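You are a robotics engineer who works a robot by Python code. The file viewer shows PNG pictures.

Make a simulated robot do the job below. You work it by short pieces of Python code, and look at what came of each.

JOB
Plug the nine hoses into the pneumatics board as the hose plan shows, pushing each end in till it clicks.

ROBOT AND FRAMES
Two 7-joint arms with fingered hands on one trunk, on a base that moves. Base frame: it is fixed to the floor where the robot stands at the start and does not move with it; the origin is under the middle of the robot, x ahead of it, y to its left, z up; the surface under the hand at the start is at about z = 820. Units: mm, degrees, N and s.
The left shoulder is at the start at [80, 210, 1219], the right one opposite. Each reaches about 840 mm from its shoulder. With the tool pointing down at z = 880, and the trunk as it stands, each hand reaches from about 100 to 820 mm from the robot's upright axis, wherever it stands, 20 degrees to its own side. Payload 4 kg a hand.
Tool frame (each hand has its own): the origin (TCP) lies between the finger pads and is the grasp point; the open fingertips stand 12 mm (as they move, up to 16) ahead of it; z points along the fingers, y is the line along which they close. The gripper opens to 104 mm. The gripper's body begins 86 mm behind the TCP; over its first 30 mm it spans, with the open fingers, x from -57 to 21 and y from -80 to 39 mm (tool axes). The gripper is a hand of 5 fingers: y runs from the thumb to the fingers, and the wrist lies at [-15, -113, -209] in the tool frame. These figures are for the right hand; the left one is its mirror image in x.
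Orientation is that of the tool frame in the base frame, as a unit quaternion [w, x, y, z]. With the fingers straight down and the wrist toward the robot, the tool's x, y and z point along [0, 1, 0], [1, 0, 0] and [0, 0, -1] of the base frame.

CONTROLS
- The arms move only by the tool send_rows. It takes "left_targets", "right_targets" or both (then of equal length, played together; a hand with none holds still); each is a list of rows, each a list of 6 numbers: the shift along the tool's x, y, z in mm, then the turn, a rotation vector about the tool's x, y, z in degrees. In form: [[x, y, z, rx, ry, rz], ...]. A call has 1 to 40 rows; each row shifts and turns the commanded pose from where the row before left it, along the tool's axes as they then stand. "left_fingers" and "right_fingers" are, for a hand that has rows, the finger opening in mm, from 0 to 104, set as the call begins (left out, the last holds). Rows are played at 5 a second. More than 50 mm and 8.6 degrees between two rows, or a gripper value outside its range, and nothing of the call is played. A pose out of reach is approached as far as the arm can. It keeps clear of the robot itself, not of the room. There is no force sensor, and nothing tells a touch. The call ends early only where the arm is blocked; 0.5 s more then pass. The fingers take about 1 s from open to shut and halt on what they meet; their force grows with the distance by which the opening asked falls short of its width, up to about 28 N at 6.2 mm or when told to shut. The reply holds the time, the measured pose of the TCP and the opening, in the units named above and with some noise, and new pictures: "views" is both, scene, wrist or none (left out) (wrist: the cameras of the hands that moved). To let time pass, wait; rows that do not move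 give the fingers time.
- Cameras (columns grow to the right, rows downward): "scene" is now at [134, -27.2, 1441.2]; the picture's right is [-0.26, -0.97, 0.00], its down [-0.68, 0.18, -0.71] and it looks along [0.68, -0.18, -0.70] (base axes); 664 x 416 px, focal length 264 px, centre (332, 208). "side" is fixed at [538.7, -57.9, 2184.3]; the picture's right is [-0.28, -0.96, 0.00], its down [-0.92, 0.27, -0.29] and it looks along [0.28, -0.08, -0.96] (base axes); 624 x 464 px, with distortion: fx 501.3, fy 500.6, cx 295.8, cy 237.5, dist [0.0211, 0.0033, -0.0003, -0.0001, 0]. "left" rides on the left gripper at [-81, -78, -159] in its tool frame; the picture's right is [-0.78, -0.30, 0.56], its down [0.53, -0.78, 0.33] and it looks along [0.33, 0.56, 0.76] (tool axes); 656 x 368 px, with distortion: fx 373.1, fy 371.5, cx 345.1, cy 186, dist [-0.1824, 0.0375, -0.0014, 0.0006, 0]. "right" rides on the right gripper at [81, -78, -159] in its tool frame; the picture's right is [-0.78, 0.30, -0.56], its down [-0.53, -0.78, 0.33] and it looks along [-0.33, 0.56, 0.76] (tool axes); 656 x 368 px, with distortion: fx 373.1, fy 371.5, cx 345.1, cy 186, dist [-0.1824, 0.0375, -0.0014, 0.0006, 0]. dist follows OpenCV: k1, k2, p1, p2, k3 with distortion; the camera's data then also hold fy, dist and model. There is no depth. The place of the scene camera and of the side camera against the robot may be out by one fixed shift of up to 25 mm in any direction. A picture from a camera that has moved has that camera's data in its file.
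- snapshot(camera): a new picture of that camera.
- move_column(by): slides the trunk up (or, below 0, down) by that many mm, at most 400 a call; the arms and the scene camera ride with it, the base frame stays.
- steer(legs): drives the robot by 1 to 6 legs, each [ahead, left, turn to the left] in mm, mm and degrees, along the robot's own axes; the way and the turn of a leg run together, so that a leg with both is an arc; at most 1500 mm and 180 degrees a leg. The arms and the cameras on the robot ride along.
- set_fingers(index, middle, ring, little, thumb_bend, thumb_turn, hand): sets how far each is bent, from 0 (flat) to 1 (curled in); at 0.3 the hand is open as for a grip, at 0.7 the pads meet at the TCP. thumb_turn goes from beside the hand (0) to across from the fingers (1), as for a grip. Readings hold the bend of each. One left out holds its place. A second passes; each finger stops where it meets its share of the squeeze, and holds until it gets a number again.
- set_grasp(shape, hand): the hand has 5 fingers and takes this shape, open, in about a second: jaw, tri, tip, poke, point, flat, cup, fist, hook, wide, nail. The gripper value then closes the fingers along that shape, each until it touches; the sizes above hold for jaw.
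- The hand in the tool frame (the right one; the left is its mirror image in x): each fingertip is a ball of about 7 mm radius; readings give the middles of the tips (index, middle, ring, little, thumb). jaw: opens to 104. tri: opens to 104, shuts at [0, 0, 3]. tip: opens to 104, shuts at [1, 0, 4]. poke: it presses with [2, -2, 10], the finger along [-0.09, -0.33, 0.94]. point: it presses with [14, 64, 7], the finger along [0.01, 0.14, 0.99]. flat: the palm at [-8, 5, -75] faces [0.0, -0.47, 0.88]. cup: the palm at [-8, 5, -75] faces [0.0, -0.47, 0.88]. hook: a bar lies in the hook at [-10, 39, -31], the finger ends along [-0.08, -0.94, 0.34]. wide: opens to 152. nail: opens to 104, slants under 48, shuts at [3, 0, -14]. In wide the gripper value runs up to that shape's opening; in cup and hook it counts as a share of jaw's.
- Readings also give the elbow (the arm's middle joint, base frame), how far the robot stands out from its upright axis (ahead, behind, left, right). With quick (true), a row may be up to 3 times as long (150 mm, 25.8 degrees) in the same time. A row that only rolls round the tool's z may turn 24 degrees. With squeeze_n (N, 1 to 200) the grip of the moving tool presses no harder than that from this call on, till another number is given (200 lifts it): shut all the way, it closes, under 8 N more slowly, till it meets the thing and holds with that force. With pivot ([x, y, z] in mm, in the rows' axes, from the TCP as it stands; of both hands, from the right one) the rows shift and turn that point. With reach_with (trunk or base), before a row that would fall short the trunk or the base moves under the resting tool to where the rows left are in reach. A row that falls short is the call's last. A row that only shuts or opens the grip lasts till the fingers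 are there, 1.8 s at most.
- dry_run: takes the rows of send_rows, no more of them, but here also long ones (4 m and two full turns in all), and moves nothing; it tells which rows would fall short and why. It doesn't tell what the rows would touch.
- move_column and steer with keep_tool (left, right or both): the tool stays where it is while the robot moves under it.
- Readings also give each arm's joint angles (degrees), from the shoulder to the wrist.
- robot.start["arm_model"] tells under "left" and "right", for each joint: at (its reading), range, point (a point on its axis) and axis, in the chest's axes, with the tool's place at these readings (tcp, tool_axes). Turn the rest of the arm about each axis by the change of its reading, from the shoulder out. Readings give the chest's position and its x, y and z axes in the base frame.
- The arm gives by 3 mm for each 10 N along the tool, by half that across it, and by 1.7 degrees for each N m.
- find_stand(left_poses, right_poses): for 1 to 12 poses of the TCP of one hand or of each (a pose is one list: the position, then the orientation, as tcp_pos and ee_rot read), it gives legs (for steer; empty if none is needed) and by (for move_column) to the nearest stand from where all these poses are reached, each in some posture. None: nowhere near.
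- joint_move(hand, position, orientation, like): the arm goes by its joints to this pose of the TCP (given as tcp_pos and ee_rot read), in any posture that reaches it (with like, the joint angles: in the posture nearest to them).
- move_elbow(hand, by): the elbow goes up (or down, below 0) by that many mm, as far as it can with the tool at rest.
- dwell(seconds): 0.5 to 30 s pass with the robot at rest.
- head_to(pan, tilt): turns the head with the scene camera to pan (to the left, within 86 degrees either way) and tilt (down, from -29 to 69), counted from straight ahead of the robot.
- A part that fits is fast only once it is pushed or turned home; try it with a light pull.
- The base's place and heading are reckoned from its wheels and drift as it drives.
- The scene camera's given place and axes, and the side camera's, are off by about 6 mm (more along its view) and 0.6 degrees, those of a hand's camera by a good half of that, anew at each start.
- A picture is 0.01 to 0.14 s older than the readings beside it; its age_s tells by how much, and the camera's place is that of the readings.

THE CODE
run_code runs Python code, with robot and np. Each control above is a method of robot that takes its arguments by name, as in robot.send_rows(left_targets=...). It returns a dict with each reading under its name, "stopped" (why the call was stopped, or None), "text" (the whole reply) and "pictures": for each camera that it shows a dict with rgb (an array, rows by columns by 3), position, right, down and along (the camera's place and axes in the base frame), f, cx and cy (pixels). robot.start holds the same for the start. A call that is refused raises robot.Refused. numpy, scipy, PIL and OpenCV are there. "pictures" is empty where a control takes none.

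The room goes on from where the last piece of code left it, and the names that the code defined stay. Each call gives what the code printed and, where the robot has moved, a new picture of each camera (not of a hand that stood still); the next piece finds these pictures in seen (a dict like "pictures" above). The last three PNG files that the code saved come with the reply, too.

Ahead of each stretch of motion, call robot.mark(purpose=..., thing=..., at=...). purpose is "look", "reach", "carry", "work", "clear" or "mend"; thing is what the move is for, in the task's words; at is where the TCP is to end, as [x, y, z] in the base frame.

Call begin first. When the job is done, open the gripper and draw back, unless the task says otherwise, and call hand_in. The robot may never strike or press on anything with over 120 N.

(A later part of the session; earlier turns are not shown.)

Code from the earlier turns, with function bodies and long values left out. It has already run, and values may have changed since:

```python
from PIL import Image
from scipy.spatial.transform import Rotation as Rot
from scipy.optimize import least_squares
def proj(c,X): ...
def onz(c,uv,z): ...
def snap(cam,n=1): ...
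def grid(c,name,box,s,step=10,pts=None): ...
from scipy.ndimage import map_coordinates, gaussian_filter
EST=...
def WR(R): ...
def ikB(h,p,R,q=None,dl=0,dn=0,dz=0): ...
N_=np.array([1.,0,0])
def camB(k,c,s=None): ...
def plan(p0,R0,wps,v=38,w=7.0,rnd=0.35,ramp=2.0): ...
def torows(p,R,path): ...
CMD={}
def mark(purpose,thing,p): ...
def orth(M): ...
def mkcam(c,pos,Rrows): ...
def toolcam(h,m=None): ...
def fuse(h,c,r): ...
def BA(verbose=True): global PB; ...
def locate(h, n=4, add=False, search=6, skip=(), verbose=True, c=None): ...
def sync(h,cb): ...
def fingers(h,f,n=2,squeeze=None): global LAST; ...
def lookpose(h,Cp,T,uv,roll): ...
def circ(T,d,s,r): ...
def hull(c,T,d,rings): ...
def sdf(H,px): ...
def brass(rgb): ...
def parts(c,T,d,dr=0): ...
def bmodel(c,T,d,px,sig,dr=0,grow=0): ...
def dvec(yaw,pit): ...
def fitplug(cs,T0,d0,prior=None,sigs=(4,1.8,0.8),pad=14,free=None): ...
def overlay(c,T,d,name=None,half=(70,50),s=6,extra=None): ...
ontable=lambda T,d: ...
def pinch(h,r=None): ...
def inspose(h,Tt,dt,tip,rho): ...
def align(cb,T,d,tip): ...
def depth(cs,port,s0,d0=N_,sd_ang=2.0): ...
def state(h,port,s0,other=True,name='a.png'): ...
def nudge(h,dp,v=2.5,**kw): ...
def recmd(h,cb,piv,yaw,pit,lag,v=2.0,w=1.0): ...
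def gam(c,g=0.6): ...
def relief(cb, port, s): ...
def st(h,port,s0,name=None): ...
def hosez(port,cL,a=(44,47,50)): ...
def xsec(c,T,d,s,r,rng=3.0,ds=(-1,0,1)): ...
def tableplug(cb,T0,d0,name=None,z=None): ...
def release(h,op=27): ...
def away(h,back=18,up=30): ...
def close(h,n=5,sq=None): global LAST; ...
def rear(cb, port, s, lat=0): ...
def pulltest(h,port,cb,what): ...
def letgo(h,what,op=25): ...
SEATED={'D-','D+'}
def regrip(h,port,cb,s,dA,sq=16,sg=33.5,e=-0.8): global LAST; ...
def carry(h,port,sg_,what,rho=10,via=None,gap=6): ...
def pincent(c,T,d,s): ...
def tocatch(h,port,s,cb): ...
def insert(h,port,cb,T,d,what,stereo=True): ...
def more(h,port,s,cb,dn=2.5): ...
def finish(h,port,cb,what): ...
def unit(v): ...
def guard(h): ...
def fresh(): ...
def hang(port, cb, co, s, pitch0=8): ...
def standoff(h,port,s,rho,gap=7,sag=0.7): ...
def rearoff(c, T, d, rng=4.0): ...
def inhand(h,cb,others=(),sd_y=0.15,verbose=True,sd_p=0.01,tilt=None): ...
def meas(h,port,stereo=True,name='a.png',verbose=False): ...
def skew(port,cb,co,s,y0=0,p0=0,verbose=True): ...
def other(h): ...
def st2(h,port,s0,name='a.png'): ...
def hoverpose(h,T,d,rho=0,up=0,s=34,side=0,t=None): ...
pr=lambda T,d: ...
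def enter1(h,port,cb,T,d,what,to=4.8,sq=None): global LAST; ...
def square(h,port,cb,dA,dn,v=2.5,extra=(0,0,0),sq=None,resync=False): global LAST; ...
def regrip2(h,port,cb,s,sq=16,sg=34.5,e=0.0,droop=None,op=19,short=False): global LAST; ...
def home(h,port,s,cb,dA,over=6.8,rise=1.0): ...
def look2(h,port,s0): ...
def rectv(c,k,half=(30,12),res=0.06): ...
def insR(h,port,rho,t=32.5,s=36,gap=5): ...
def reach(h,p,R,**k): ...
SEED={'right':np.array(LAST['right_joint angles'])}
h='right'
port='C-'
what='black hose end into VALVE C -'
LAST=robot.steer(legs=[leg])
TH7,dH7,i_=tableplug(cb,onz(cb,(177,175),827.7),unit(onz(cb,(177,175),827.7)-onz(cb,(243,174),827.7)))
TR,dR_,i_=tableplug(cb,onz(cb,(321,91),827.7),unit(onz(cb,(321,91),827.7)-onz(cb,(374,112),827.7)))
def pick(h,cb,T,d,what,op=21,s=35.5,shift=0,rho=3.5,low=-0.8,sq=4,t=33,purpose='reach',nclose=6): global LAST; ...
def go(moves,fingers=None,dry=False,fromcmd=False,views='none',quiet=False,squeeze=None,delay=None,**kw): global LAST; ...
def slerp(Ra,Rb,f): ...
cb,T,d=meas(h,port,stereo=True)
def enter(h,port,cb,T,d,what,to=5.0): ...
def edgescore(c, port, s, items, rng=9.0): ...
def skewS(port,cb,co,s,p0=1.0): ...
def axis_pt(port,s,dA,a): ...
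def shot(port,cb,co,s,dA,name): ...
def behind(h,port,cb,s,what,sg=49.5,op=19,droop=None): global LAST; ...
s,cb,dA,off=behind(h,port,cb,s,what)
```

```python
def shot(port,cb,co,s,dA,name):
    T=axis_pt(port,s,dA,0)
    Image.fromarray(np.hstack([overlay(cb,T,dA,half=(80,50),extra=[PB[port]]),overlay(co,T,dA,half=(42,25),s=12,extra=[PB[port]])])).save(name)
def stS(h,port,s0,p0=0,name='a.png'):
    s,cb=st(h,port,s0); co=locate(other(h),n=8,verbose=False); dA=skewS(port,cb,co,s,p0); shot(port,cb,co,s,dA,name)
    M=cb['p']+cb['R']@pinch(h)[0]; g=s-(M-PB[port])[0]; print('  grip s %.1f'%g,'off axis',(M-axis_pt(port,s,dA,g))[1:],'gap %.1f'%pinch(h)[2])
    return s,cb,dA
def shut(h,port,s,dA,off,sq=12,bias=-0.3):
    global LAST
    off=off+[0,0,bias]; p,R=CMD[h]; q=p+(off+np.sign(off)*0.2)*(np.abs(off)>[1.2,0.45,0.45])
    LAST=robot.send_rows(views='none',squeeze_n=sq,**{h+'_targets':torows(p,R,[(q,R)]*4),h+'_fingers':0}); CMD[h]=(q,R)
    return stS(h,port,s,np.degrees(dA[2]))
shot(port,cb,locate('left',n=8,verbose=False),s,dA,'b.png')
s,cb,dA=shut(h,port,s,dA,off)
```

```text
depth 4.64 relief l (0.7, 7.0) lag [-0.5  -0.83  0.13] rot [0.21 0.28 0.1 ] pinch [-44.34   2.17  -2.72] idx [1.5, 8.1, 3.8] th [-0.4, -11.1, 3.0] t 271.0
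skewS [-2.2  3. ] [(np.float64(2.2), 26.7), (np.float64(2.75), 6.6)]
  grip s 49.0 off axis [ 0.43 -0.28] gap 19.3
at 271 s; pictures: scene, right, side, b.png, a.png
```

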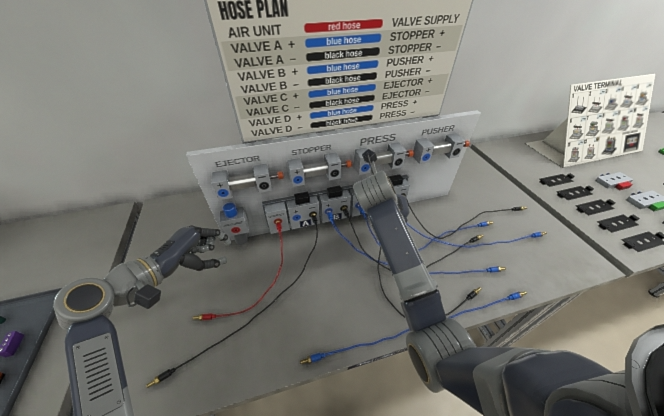

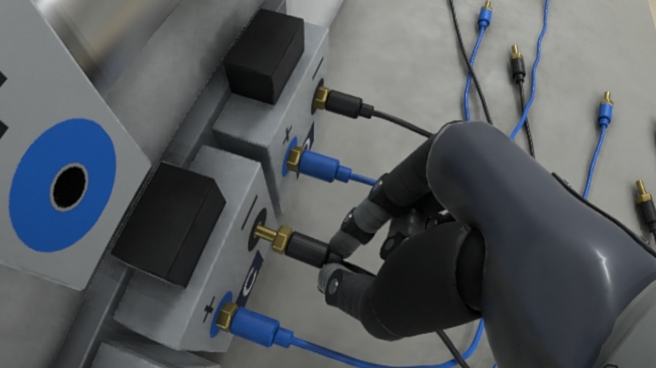

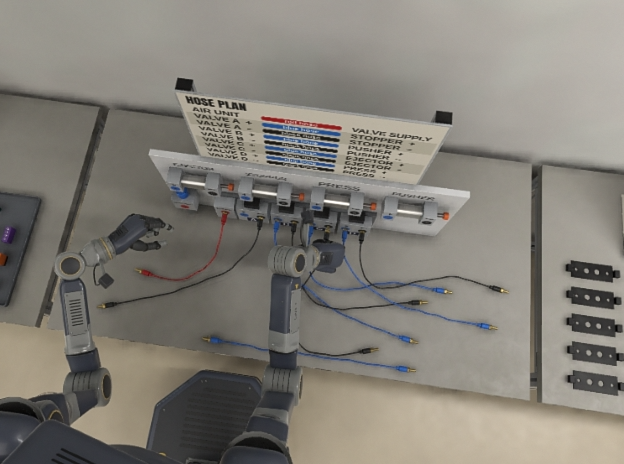

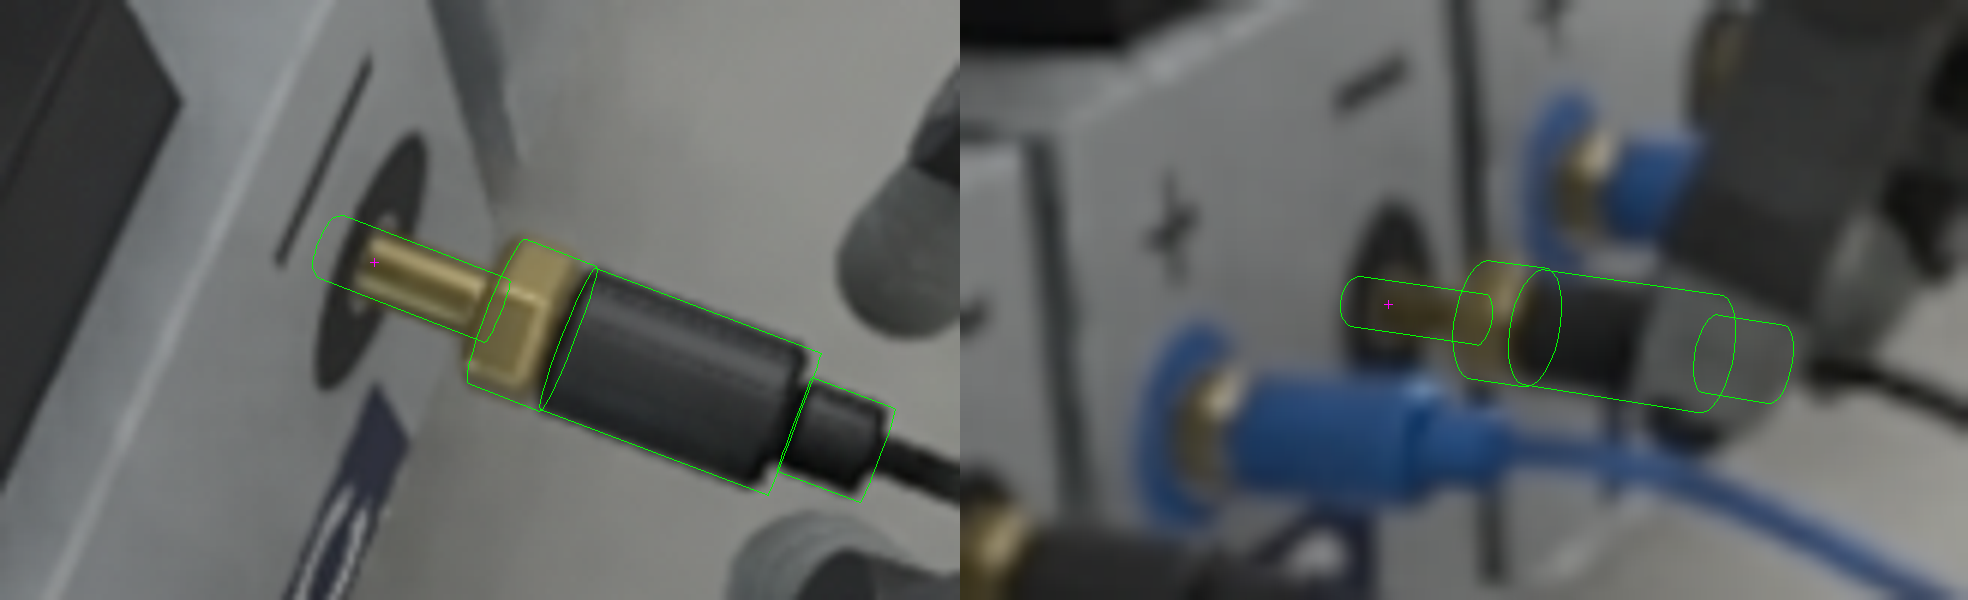

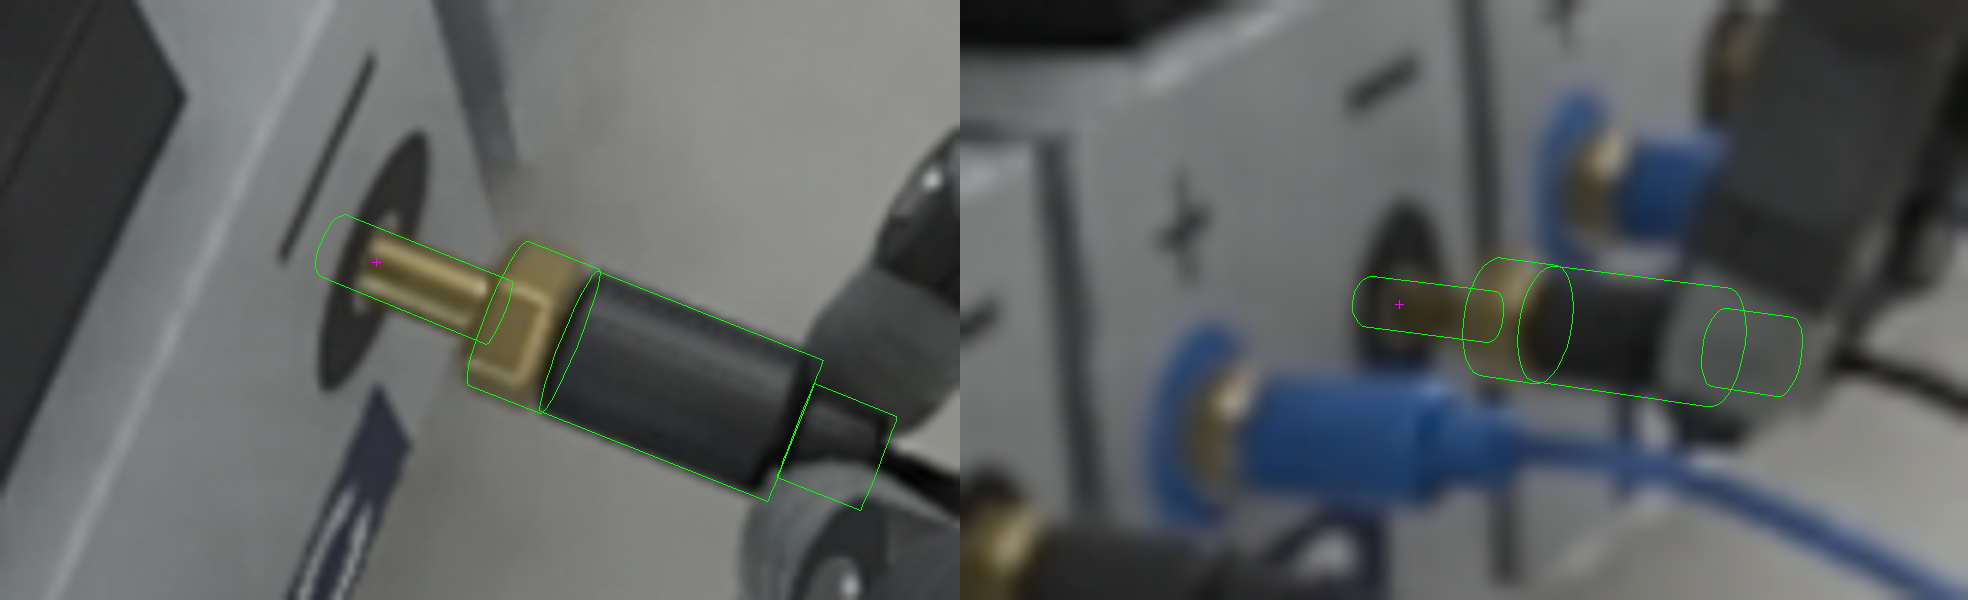

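```python
def press(h,port,s,cb,dA,what,over=10.5,sq=16):
    global LAST
    sg=1 if h=='right' else -1; p,R=CMD[h]; M=cb['p']+cb['R']@pinch(h)[0]; g=s-(M-PB[port])[0]; L=g-0.6*s
    dl,dz=dA[1]*L,dA[2]*L; tot=15.5-s+max(g-47,0)+over; mark('work','push '+what,cb['p']+[15.5-s+2,dl,dz])
    n=int(np.ceil((tot-1.5)/3.0)); path=[(p+[0.5,0.7*dl,0.7*dz],R),(p+[1.8,dl,dz],R)]
    for k in range(1,n+1): f=k/n; path.append((p+[1.8+(tot-1.8)*f,dl+0.9*sg*f*f,dz+0.2*f],R))
    LAST=robot.send_rows(views='none',squeeze_n=sq,**{h+'_targets':torows(p,R,path)}); CMD[h]=path[-1]
    s,cb,dA=stS(h,port,14.8); print('  rear',rear(cb,port,s+0.3)); return s,cb,dA
s,cb,dA=press(h,port,s,cb,dA,what)
```

```text
depth 15.35 relief l (-1.75, 6.7) lag [-10.83  -2.44  -0.54] rot [ 0.18  1.22 -0.59] pinch [-32.19  -0.75  -1.75] idx [1.3, 7.2, 5.1] th [-2.5, -9.0, 2.5] t 273.3
skewS [2.3 1.7] [(np.float64(-1.2), 22.7), (np.float64(0.55), 4.9)]
  grip s 47.5 off axis [ 0.77 -0.64] gap 16.8
  rear [15.5, 17.0]
at 273 s; pictures: scene, right, side, a.png
```

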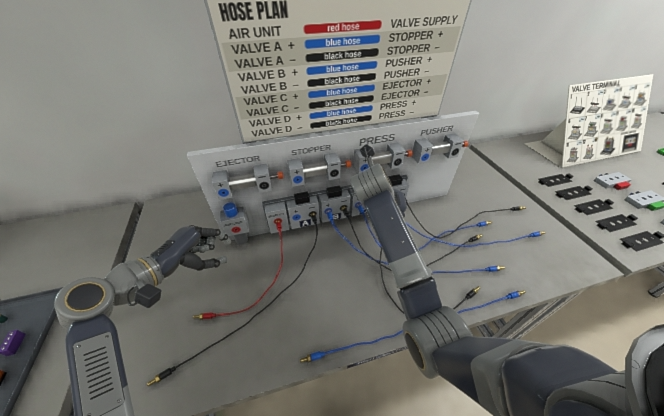

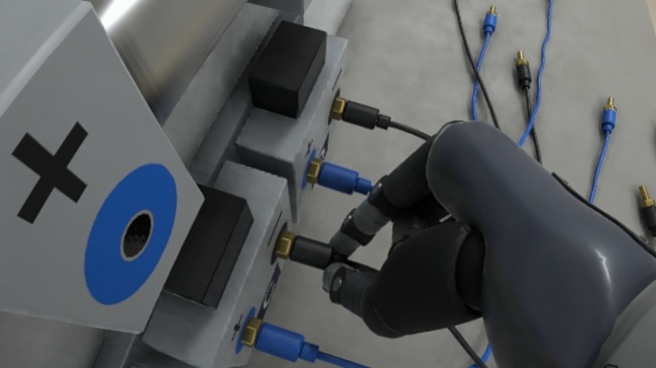

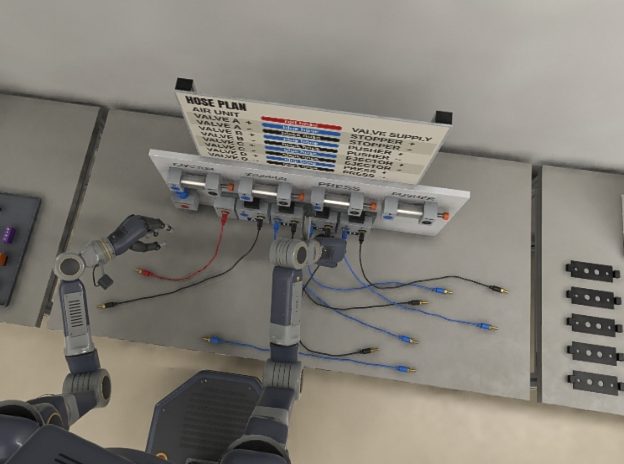

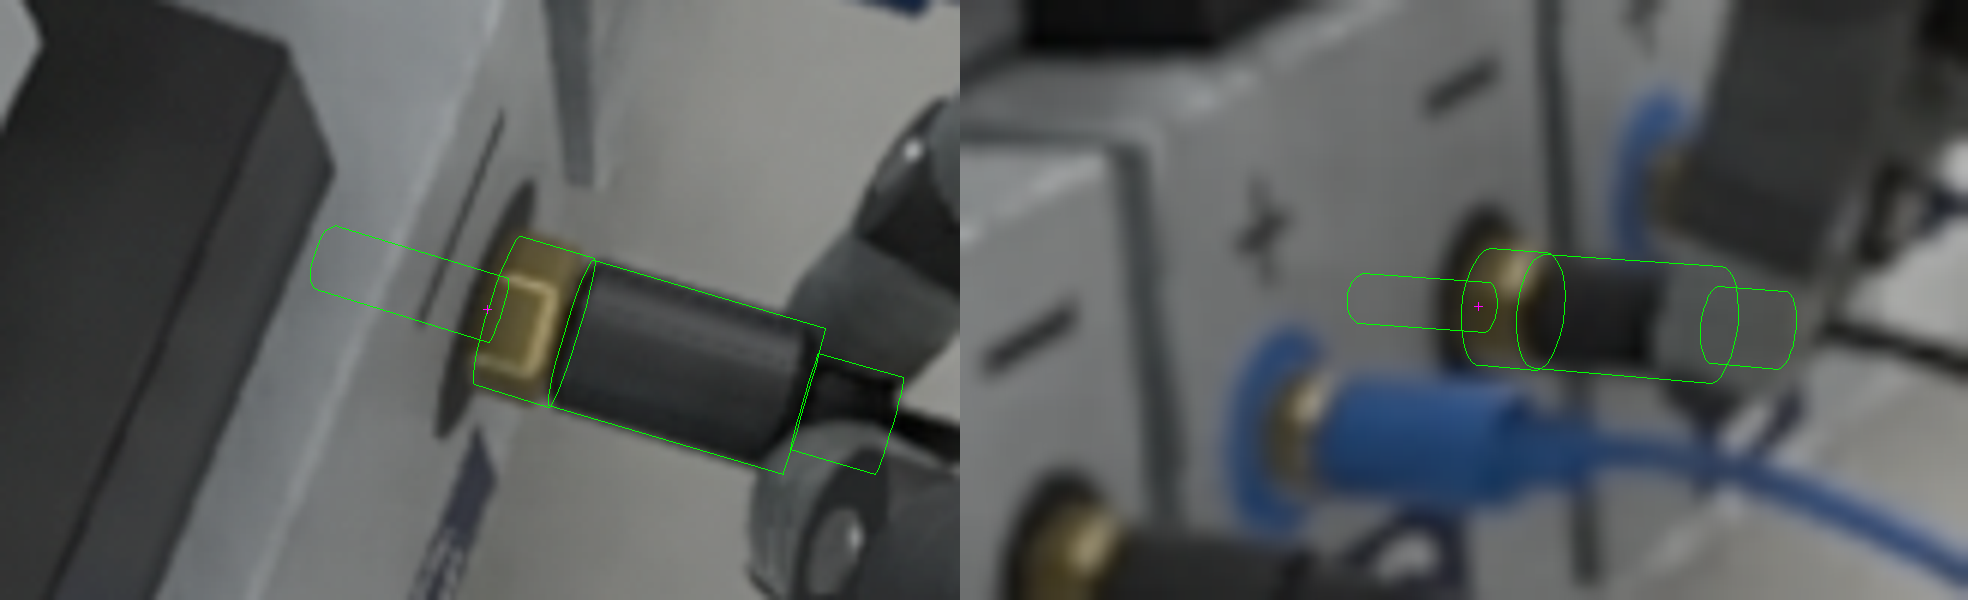

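```python
def check(h,port,cb,what,others=()):
    lag=cb['p']-CMD[h][0]; dp=lag*[1,0.5,0.5]+[-5.5,0,0]
    mark('work','light pull on '+what,CMD[h][0]+dp)
    nudge(h,dp,v=5,quiet=True); s,cb=st(h,port,15.5); cb=locate(h,n=8,verbose=False); ks=[port]+list(others); out={}
    for k in ks:
        s_,d_,a_=depth([cb],k,15.5,sd_ang=0.3); out[k]=s_; print('  ',k,round(s_,2),rear(cb,k,15.8))
    Image.fromarray(np.vstack([rectv(cb,k) for k in ks])).save('b.png')
    return out[port],cb
s,cb=check(h,port,cb,what,['C+','D+'])
```

```text
depth 15.50 relief l (-1.7, 6.6) lag [ 2.66 -0.48  0.33] rot [0.2  0.25 0.04] pinch [-33.39  -0.9   -0.55] idx [2.0, 8.6, 5.6] th [0.3, -8.8, 2.3] t 274.6
   C- 15.48 [13.6, 17.3]
   C+ 15.63 [15.5, 15.7]
   D+ 15.5 [15.5, 16.0]
at 275 s; pictures: scene, left, side, b.png
```

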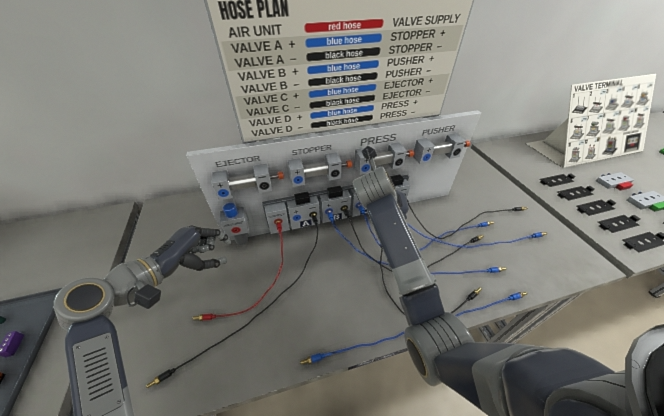

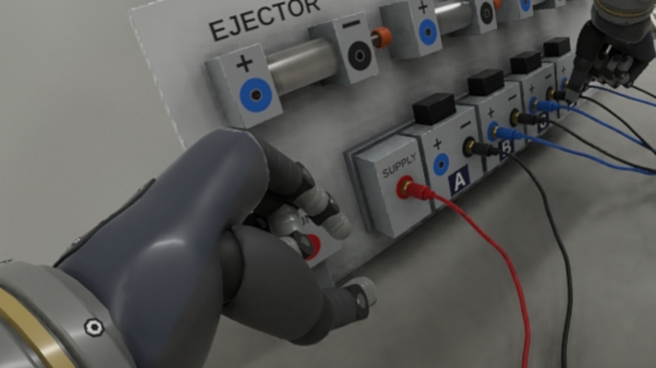

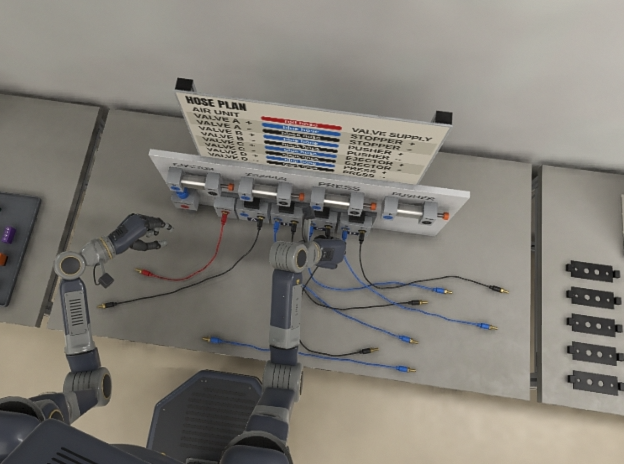

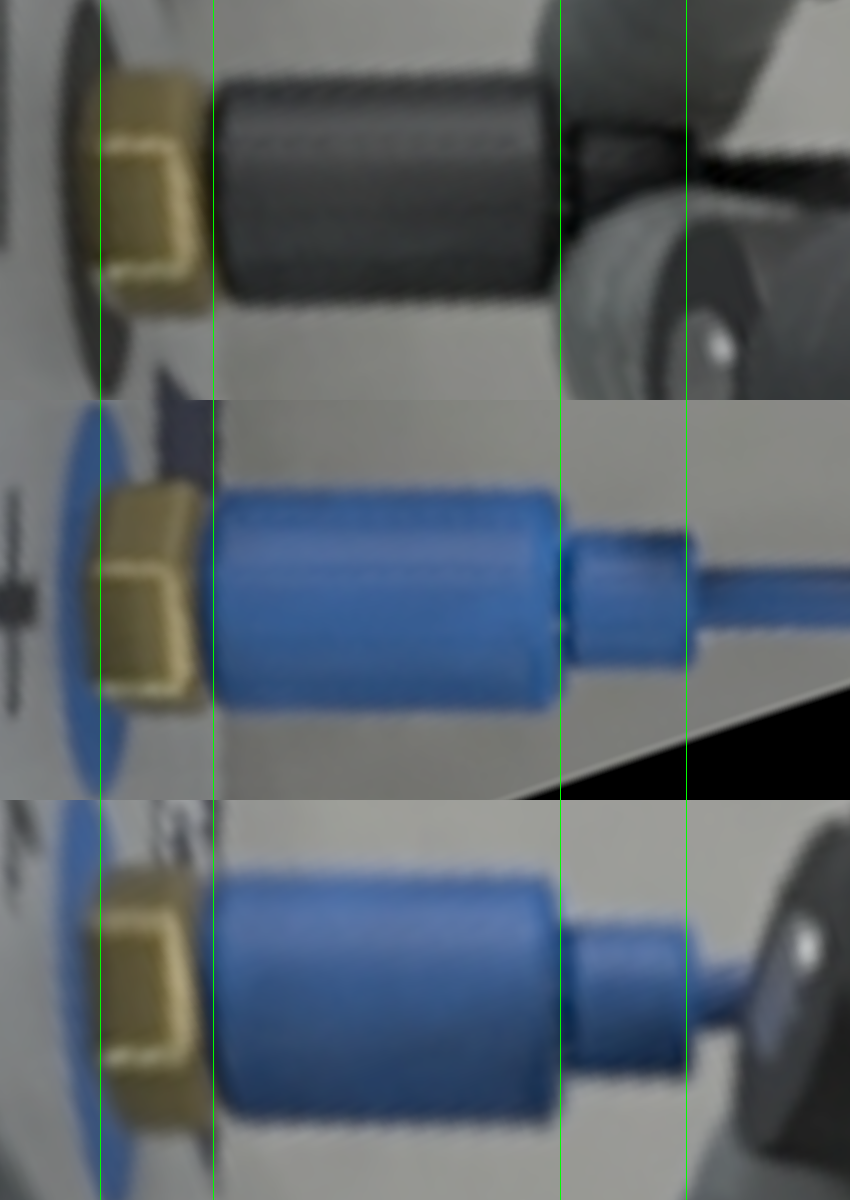

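```python
def leave(h,what,nxt,ph,Rh,via,other_wps=None,delay_o=0,op=24,v=36):
    SEATED.add(port); p,R=CMD[h]; mark('clear',what,p+[-18,0,30])
    global LAST
    LAST=robot.send_rows(views='none',**{h+'_targets':torows(p,R,[(p+[1.5,0,0],R),(p+[1.5,0,1],R)]),h+'_fingers':op}); CMD[h]=(p+[1.5,0,1],R)
def let(h,what,op=24):
    global LAST
    SEATED.add(port); p,R=CMD[h]; mark('clear',what,p+[-18,0,30])
    path=[(p+[1.5,0,0],R),(p+[1.5,0,0.5],R),(p+[-1,0,8],R),(p+[-9,0,22],R),(p+[-20,0,34],R)]
    LAST=robot.send_rows(views='none',**{h+'_targets':torows(p,R,path),h+'_fingers':op}); CMD[h]=path[-1]
let(h,what)
port='A+'; what='blue hose end into VALVE A +'
T0=np.array([615,450,827.7]); d0=np.array([0,1.,0])
ph,Rh=hoverpose(h,T0,d0,up=48,side=15,rho=3.5,t=33); p,R=CMD[h]; mark('reach',what,ph)
go({h:[(np.array([740,290,945.]),slerp(R,Rh,0.55)),(ph,Rh)]},fromcmd=True,v=38,w=7.5,quiet=True)
cb=locate(h); T,d,info=tableplug(cb,T0,d0); print(T,d,info); overlay(cb,T,d,'a.png')
```

```text
right no ports
[614.98 451.7  827.73] [-0.01  1.   -0.  ] {'rms': 0.079, 'nuis': array([-0.26, -0.16])}
at 279 s; pictures: scene, right, side, a.png
```

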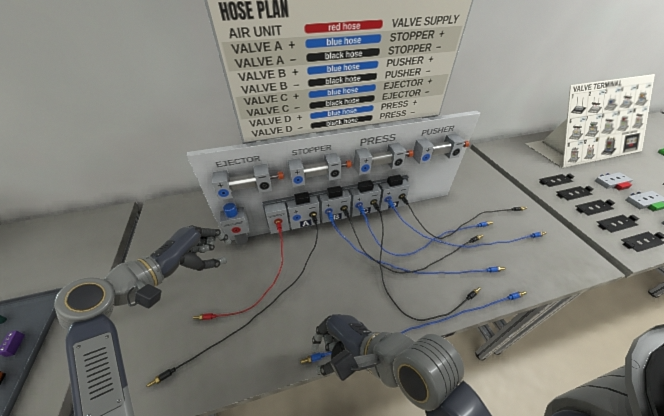

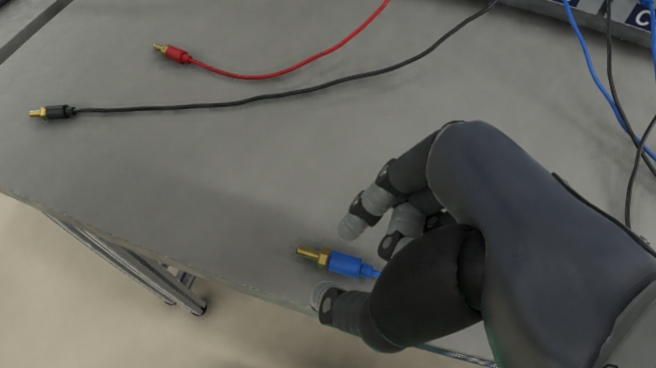

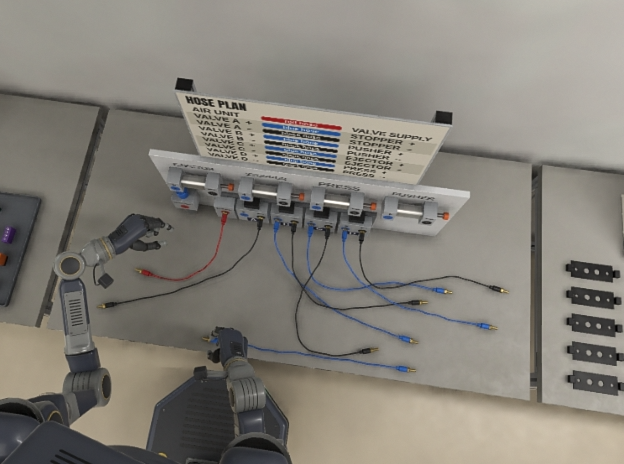

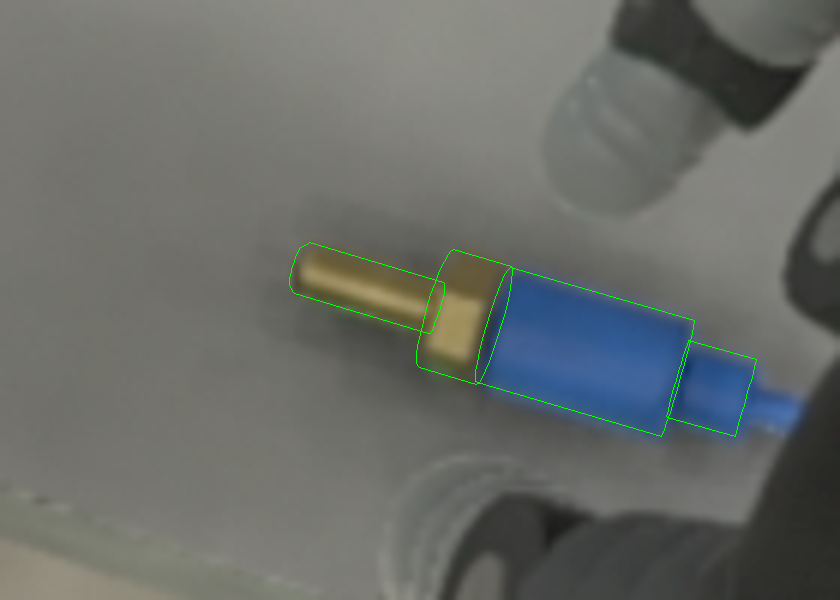

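```python
cb=pick(h,cb,T,d,what)
ps,Rs=standoff(h,port,0,9,gap=6.0,sag=2.5); p,R=CMD[h]
mv={h:[(p+[3,0,24],R),(np.array([740,400,925.]),slerp(R,Rs,0.6)),(ps+[-48,0,12],Rs),(ps+[-12,0,1],Rs),(ps,Rs)]}
tx=go(mv,fromcmd=True,dry=True,v=36,w=7.5,ramp=3); print(tx[:200])
if tx.startswith('every row'):
    mark('carry',what,ps); go(mv,fromcmd=True,v=36,w=7.5,ramp=3,quiet=True)
    print(pinch(h)[2],LAST['t']); cb,T,d=meas(h,port,stereo=True,verbose=True)
```

```text
pinch-axis [ 0.94 -0.85  2.91] {'rms': 0.087, 'nuis': array([-0.07, -0.1 ])}
  tips z [829.59 831.83] lag [ 3.12 -1.34  2.87]
closed w 8.6 [0.7, 10.7, 4.4] [0.2, -12.7, 2.7] gap 23.5 t 282.8
  inhand tip [28.74 -0.88 26.14] tilt 33.4 yaw -0.4 s 36.0 e 3.24 y 0.72 w 23.5 [-0.0, 0.0] {'rms': 0.085, 'nuis': array([-0.09, -0.05])}
every row is in reach
right fingertips at the last pose, as now bent (base frame): [[990.0, -45.0, 907.0], [958.0, -22.0, 953.0], [943.0, -11.0, 952.0], [933.0, -5.0, 952.0], [999.0, -23.0, 911.0]]
10.429765098025939 287.5
right ports ['S+', 'A+', 'A-', 'B+', 'B-', 'SUP'] corr [-0.51 -0.15 -0.02  0.03 -0.04  0.04] rms 0.28
Traceback (most recent call last):
  File "code134", line 7, in <module>
    print(pinch(h)[2],LAST['t']); cb,T,d=meas(h,port,stereo=True,verbose=True)
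                                         ~~~~^^^^^^^^^^^^^^^^^^^^^^^^^^^^^^^^^
  File "code102", line 41, in meas
    T,d,Tt,dt=inhand(h,cb,verbose=not stereo); print('mono  ',T-PB[port],np.degrees(d[1:]).round(1),list(cb['obs']))
              ~~~~~~^^^^^^^^^^^^^^^^^^^^^^^^^
  File "code102", line 13, in inhand
    guard(h)
    ~~~~~^^^
  File "code84", line 3, in guard
    if g<21.5: raise RuntimeError('pinch gap %.1f: plug lost?'%g)
               ^^^^^^^^^^^^^^^^^^^^^^^^^^^^^^^^^^^^^^^^^^^^^^^^^^
RuntimeError: pinch gap 10.4: plug lost?
at 288 s; pictures: scene, right, side, b.png, a.png
```

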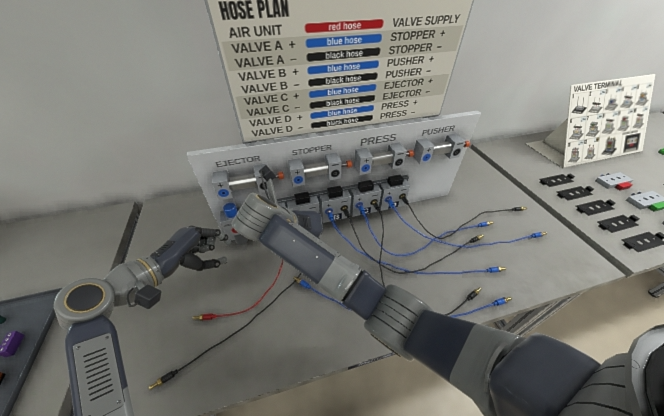

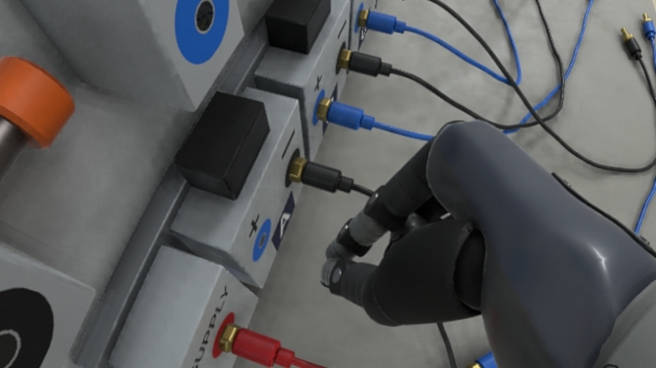

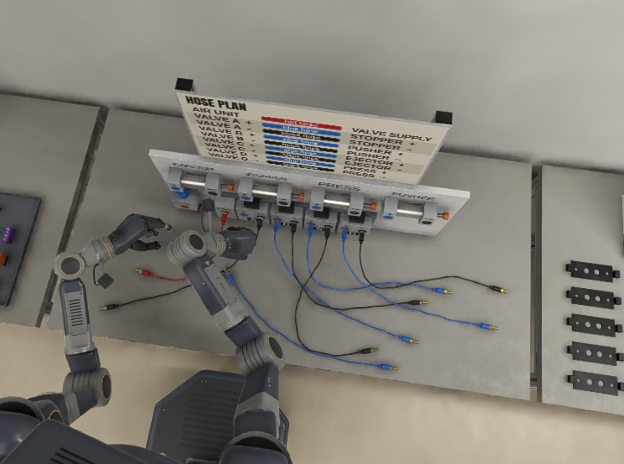

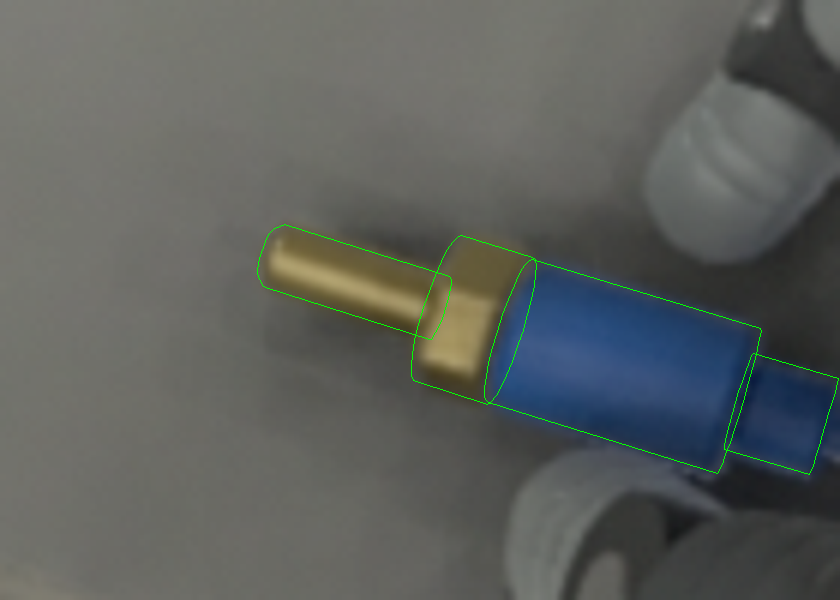

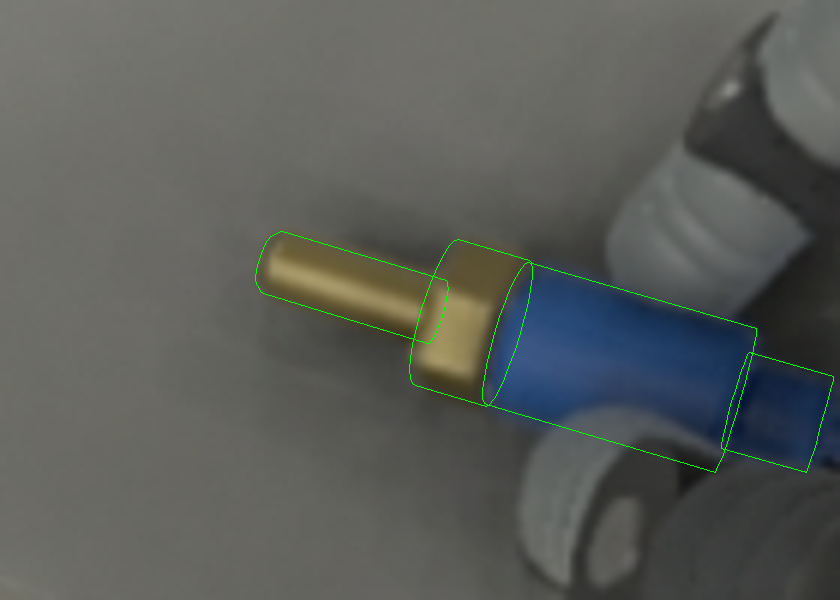

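```python
cs=camB('side',snap('side',8),EST['st'][0]); sc=locate('scene',n=8,verbose=False)
grid(cs,'a.png',(190,240,290,320),9,10); grid(sc,'b.png',(270,255,350,315),11,10)
co=locate('left',n=4,verbose=False); cb=locate(h,verbose=False)
grid(cb,'c.png',(420,300,540,368),7,10)
```

```text
at 288 s; pictures: a.png, b.png, c.png
```

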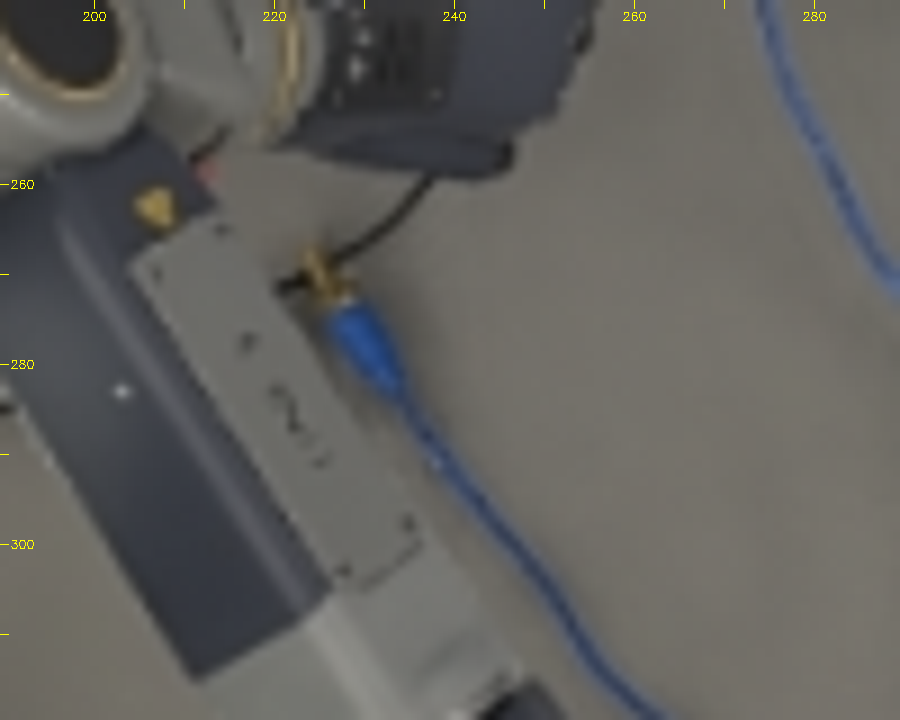

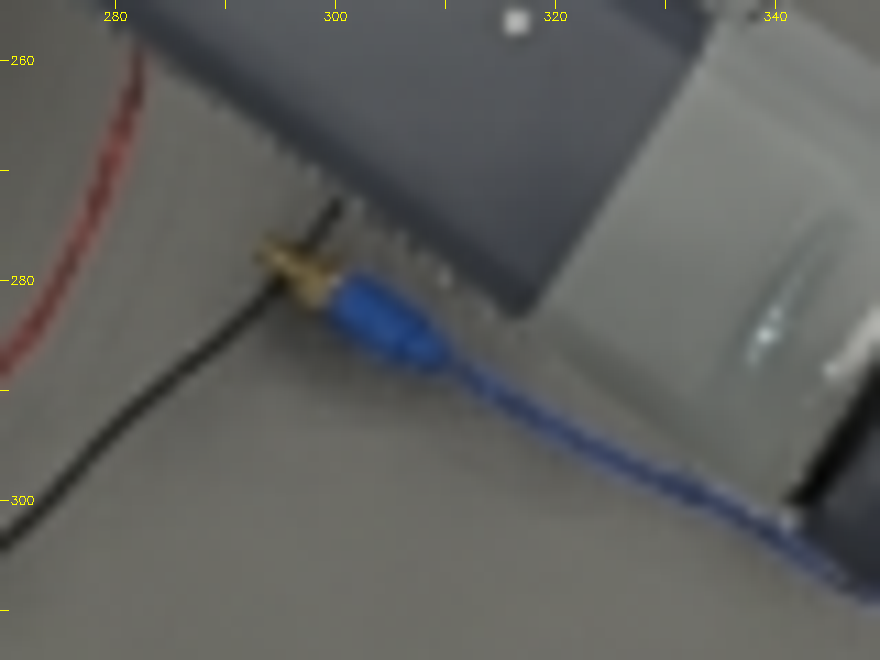

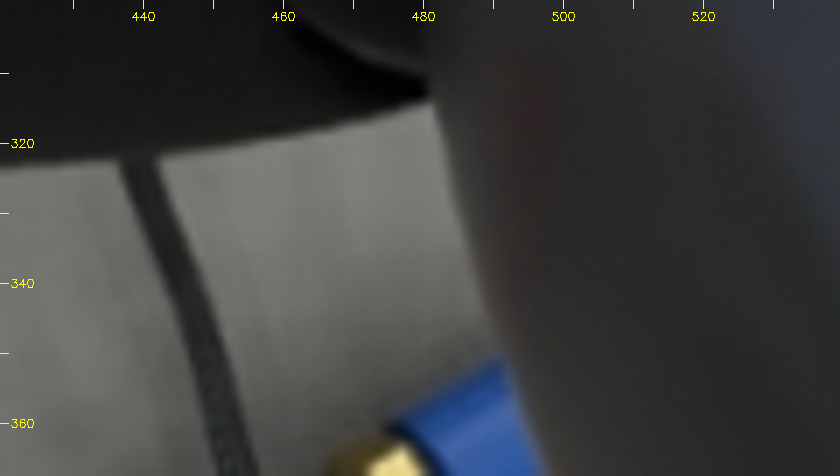

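```python
Ta_=onz(cs,(223.7,267),827.7); Tb_=onz(cs,(234,284),827.7); print(Ta_,Tb_,onz(sc,(293,276.5),827.7),onz(sc,(310,287),827.7))
d0=unit(Ta_-Tb_); T0=Ta_; print(np.degrees(np.arctan2(d0[1],d0[0])))
def pair(hB,T,d,sA=25,sB=49,tA=40,tB=40,upA=0,upB=0,rA=4.0,rB=4.0):
    hA=other(hB)
    return hoverpose(hA,T-sA*d,-d,rA,upA,s=0,t=tA),hoverpose(hB,T,d,rB,upB,s=sB,t=tB)
SEED['left']=np.array([28.4,31.5,2.3,73.5,69.1,-83.3,-47.4])
for yaw in (38,50,60,75,90):
    (pA,RA),(pB,RB)=pair('right',T0,dvec(yaw,0)); print(yaw,reach('left',pA,RA),reach('right',pB,RB))
for nm,hB,T_,d_ in (('H7','right',TH7,dH7),('red','right',TR,dR_),('H9R','left',np.array([620,10,827.7]),dvec(-100,0)),('H8R','left',np.array([655,-12,827.7]),dvec(-70,0))):
    (pA,RA),(pB,RB)=pair(hB,T_,d_); print(nm,'A',reach(other(hB),pA,RA),'B',reach(hB,pB,RB))
```

```text
[816.32 429.09 827.7 ] [772.98 392.16 827.7 ] [818.34 430.54 827.7 ] [776.82 394.47 827.7 ]
40.433050728018465
38 37 46
50 42 45
60 47 45
75 54 50
90 62 56
H7 A 33 B 70
red A 30 B 62
H9R A 9 B 50
H8R A 13 B 23
at 288 s; pictures: none, as the robot has not moved
```

```python
T0=np.array([817.3,429.8,827.7]); d0=dvec(40.5,0)
(pA,RA),(pB,RB)=pair('right',T0,d0,upA=-0.8,upB=8.5)
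sync('right',cb); CMD['left']=(co['p'].copy(),co['R'].copy())
p,R=CMD['right']; pL,RL=CMD['left']
hA_=pA+[0,0,48]+14*d0; hB_=pB+[0,0,36]-6*d0
mv={'right':[(p+[-25,0,22],R),((p+hB_)/2+[-10,0,38],slerp(R,RB,0.6)),(hB_,RB),(pB,RB)],'left':[((pL+hA_)/2+[0,20,35],slerp(RL,RA,0.7)),(hA_,RA),(pA,RA)]}
print(np.degrees(Rot.from_matrix(RL.T@RA).magnitude()))
print(go(mv,fromcmd=True,dry=True,delay={'left':3},v=34,w=7.5))
q,ok,m=ikB('left',pA,RA); print(q.round(0),m)
```

```text
46.42718429534593
every row is in reach
left fingertips at the last pose, as now bent (base frame): [[909.0, 19.0, 825.0], [941.0, 50.0, 861.0], [958.0, 58.0, 857.0], [970.0, 64.0, 854.0], [899.0, 57.0, 829.0]]
right fingertips at the last pose, as now bent (base frame): [[883.0, 27.0, 839.0], [838.0, 18.0, 877.0], [821.0, 16.0, 873.0], [809.0, 14.0, 870.0], [878.0, 37.0, 839.0]]
[  4.  41. -29.  50.  67. -77. -24.] 37.59988261830924
at 288 s; pictures: scene, side
```

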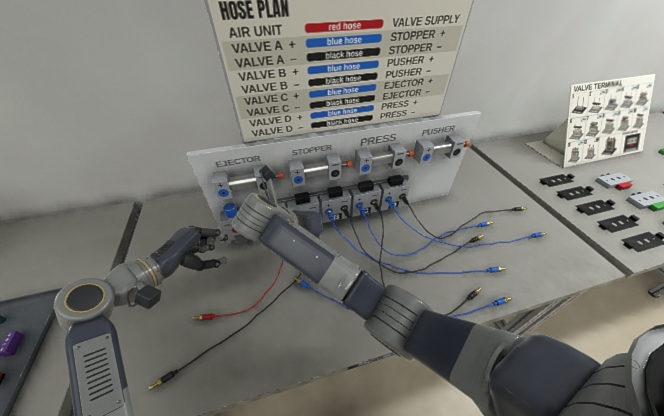

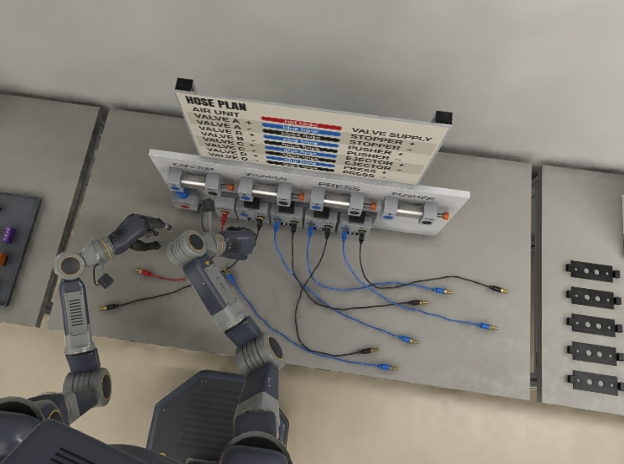

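```python
def balls(h,p,R):
    m=np.array([1 if h=='right' else -1,1,1.]); S=[]
    def cap(a,b,r,n): S.extend([(np.array(a)+(np.array(b)-np.array(a))*f,r) for f in np.linspace(0,1,n)])
    cap((0,15,3),(7,42,-28),9,4); cap((7,42,-28),(10,35,-72),11,4); cap((0,-15,3),(4,-30,-30),10,3); cap((4,-30,-30),(2,-42,-70),17,3)
    cap((-12,25,-35),(-42,25,-50),22,3); cap((-18,5,-80),(-15,-60,-150),40,4); cap((-15,-80,-175),(-15,-113,-209),50,2); cap((81,-78,-159),(83,-82,-166),26,2); cap((25,-95,-185),(81,-78,-159),10,4)
    return np.array([p+R@(c*m) for c,r in S]),np.array([r for c,r in S])
def clearance(mv,delay=None,**kw):
    P={}
    for h in ('left','right'):
        p,R=CMD[h]; P[h]=[(p,R)]*(1+(delay or {}).get(h,0))+(plan(p,R,mv[h],**kw) if h in mv else [])
    n=max(len(v) for v in P.values()); out=[]; bd=[]
    for i in range(n):
        (a,ra),(b,rb)=[balls(h,*P[h][min(i,len(P[h])-1)]) for h in ('left','right')]
        out.append(int((np.linalg.norm(a[:,None]-b[None],axis=2)-ra[:,None]-rb[None]).min())); bd.append(int(952-max((a[:,0]+ra).max(),(b[:,0]+rb).max())))
    print('rows',n-1,'hand gap',out,'\n  board gap',bd)
mv={'right':[(p+[-25,0,22],R),((p+hB_)/2+[-10,0,38],slerp(R,RB,0.6)),(hB_,RB)],'left':[((pL+hA_)/2+[0,20,35],slerp(RL,RA,0.7)),(hA_,RA)]}
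clearance(mv,{'left':4},v=30,w=7)
a,ra=balls('left',pA,RA); b,rb=balls('right',pB,RB); D_=np.linalg.norm(a[:,None]-b[None],axis=2)-ra[:,None]-rb[None]; print(D_.min(),np.unravel_index(D_.argmin(),D_.shape),D_[22:24,22:24].min(),D_[19:21,22:24].min(),D_[22:,19:].min())
```

```text
rows 15 hand gap [90, 96, 107, 108, 116, 125, 124, 121, 124, 123, 114, 94, 70, 46, 31, 24] 
  board gap [28, 35, 48, 48, 48, 47, 45, 43, 42, 41, 41, 43, 43, 44, 44, 42]
6.550825562540336 (np.int64(8), np.int64(8)) 57.35370644564678 127.28712981602456 57.35370644564678
at 288 s; pictures: none, as the robot has not moved
```

```python
mark('mend','pick up the fallen '+what,pB)
go(mv,fromcmd=True,delay={'left':4},v=30,w=7,quiet=True,fingers={'right':21,'left':21})
cB=locate('right',n=5); cA=locate('left',n=5)
TB,dB_,iB=tableplug(cB,T0,d0); TA,dA_,iA=tableplug(cA,T0,d0); print(TB,dB_,iB,'\n',TA,dA_,iA)
Image.fromarray(np.hstack([overlay(cB,TB,dB_),overlay(cA,TB,dB_)])).save('a.png')
```

```text
right ports ['A+', 'A-'] corr [ 0.35  0.05  0.24 -0.01  0.05 -0.01] rms 0.22
left ports ['A+', 'A-', 'SUP'] corr [ 0.87 -0.96  0.83  0.03  0.09  0.06] rms 0.55
[816.17 429.62 827.73] [ 0.76  0.65 -0.  ] {'rms': 0.054, 'nuis': array([-0.41,  0.19])} 
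 [822.24 420.73 827.73] [ 0.91  0.42 -0.  ] {'rms': 0.153, 'nuis': array([-1.4 , -4.54])}
at 292 s; pictures: scene, right, left, side, a.png
```

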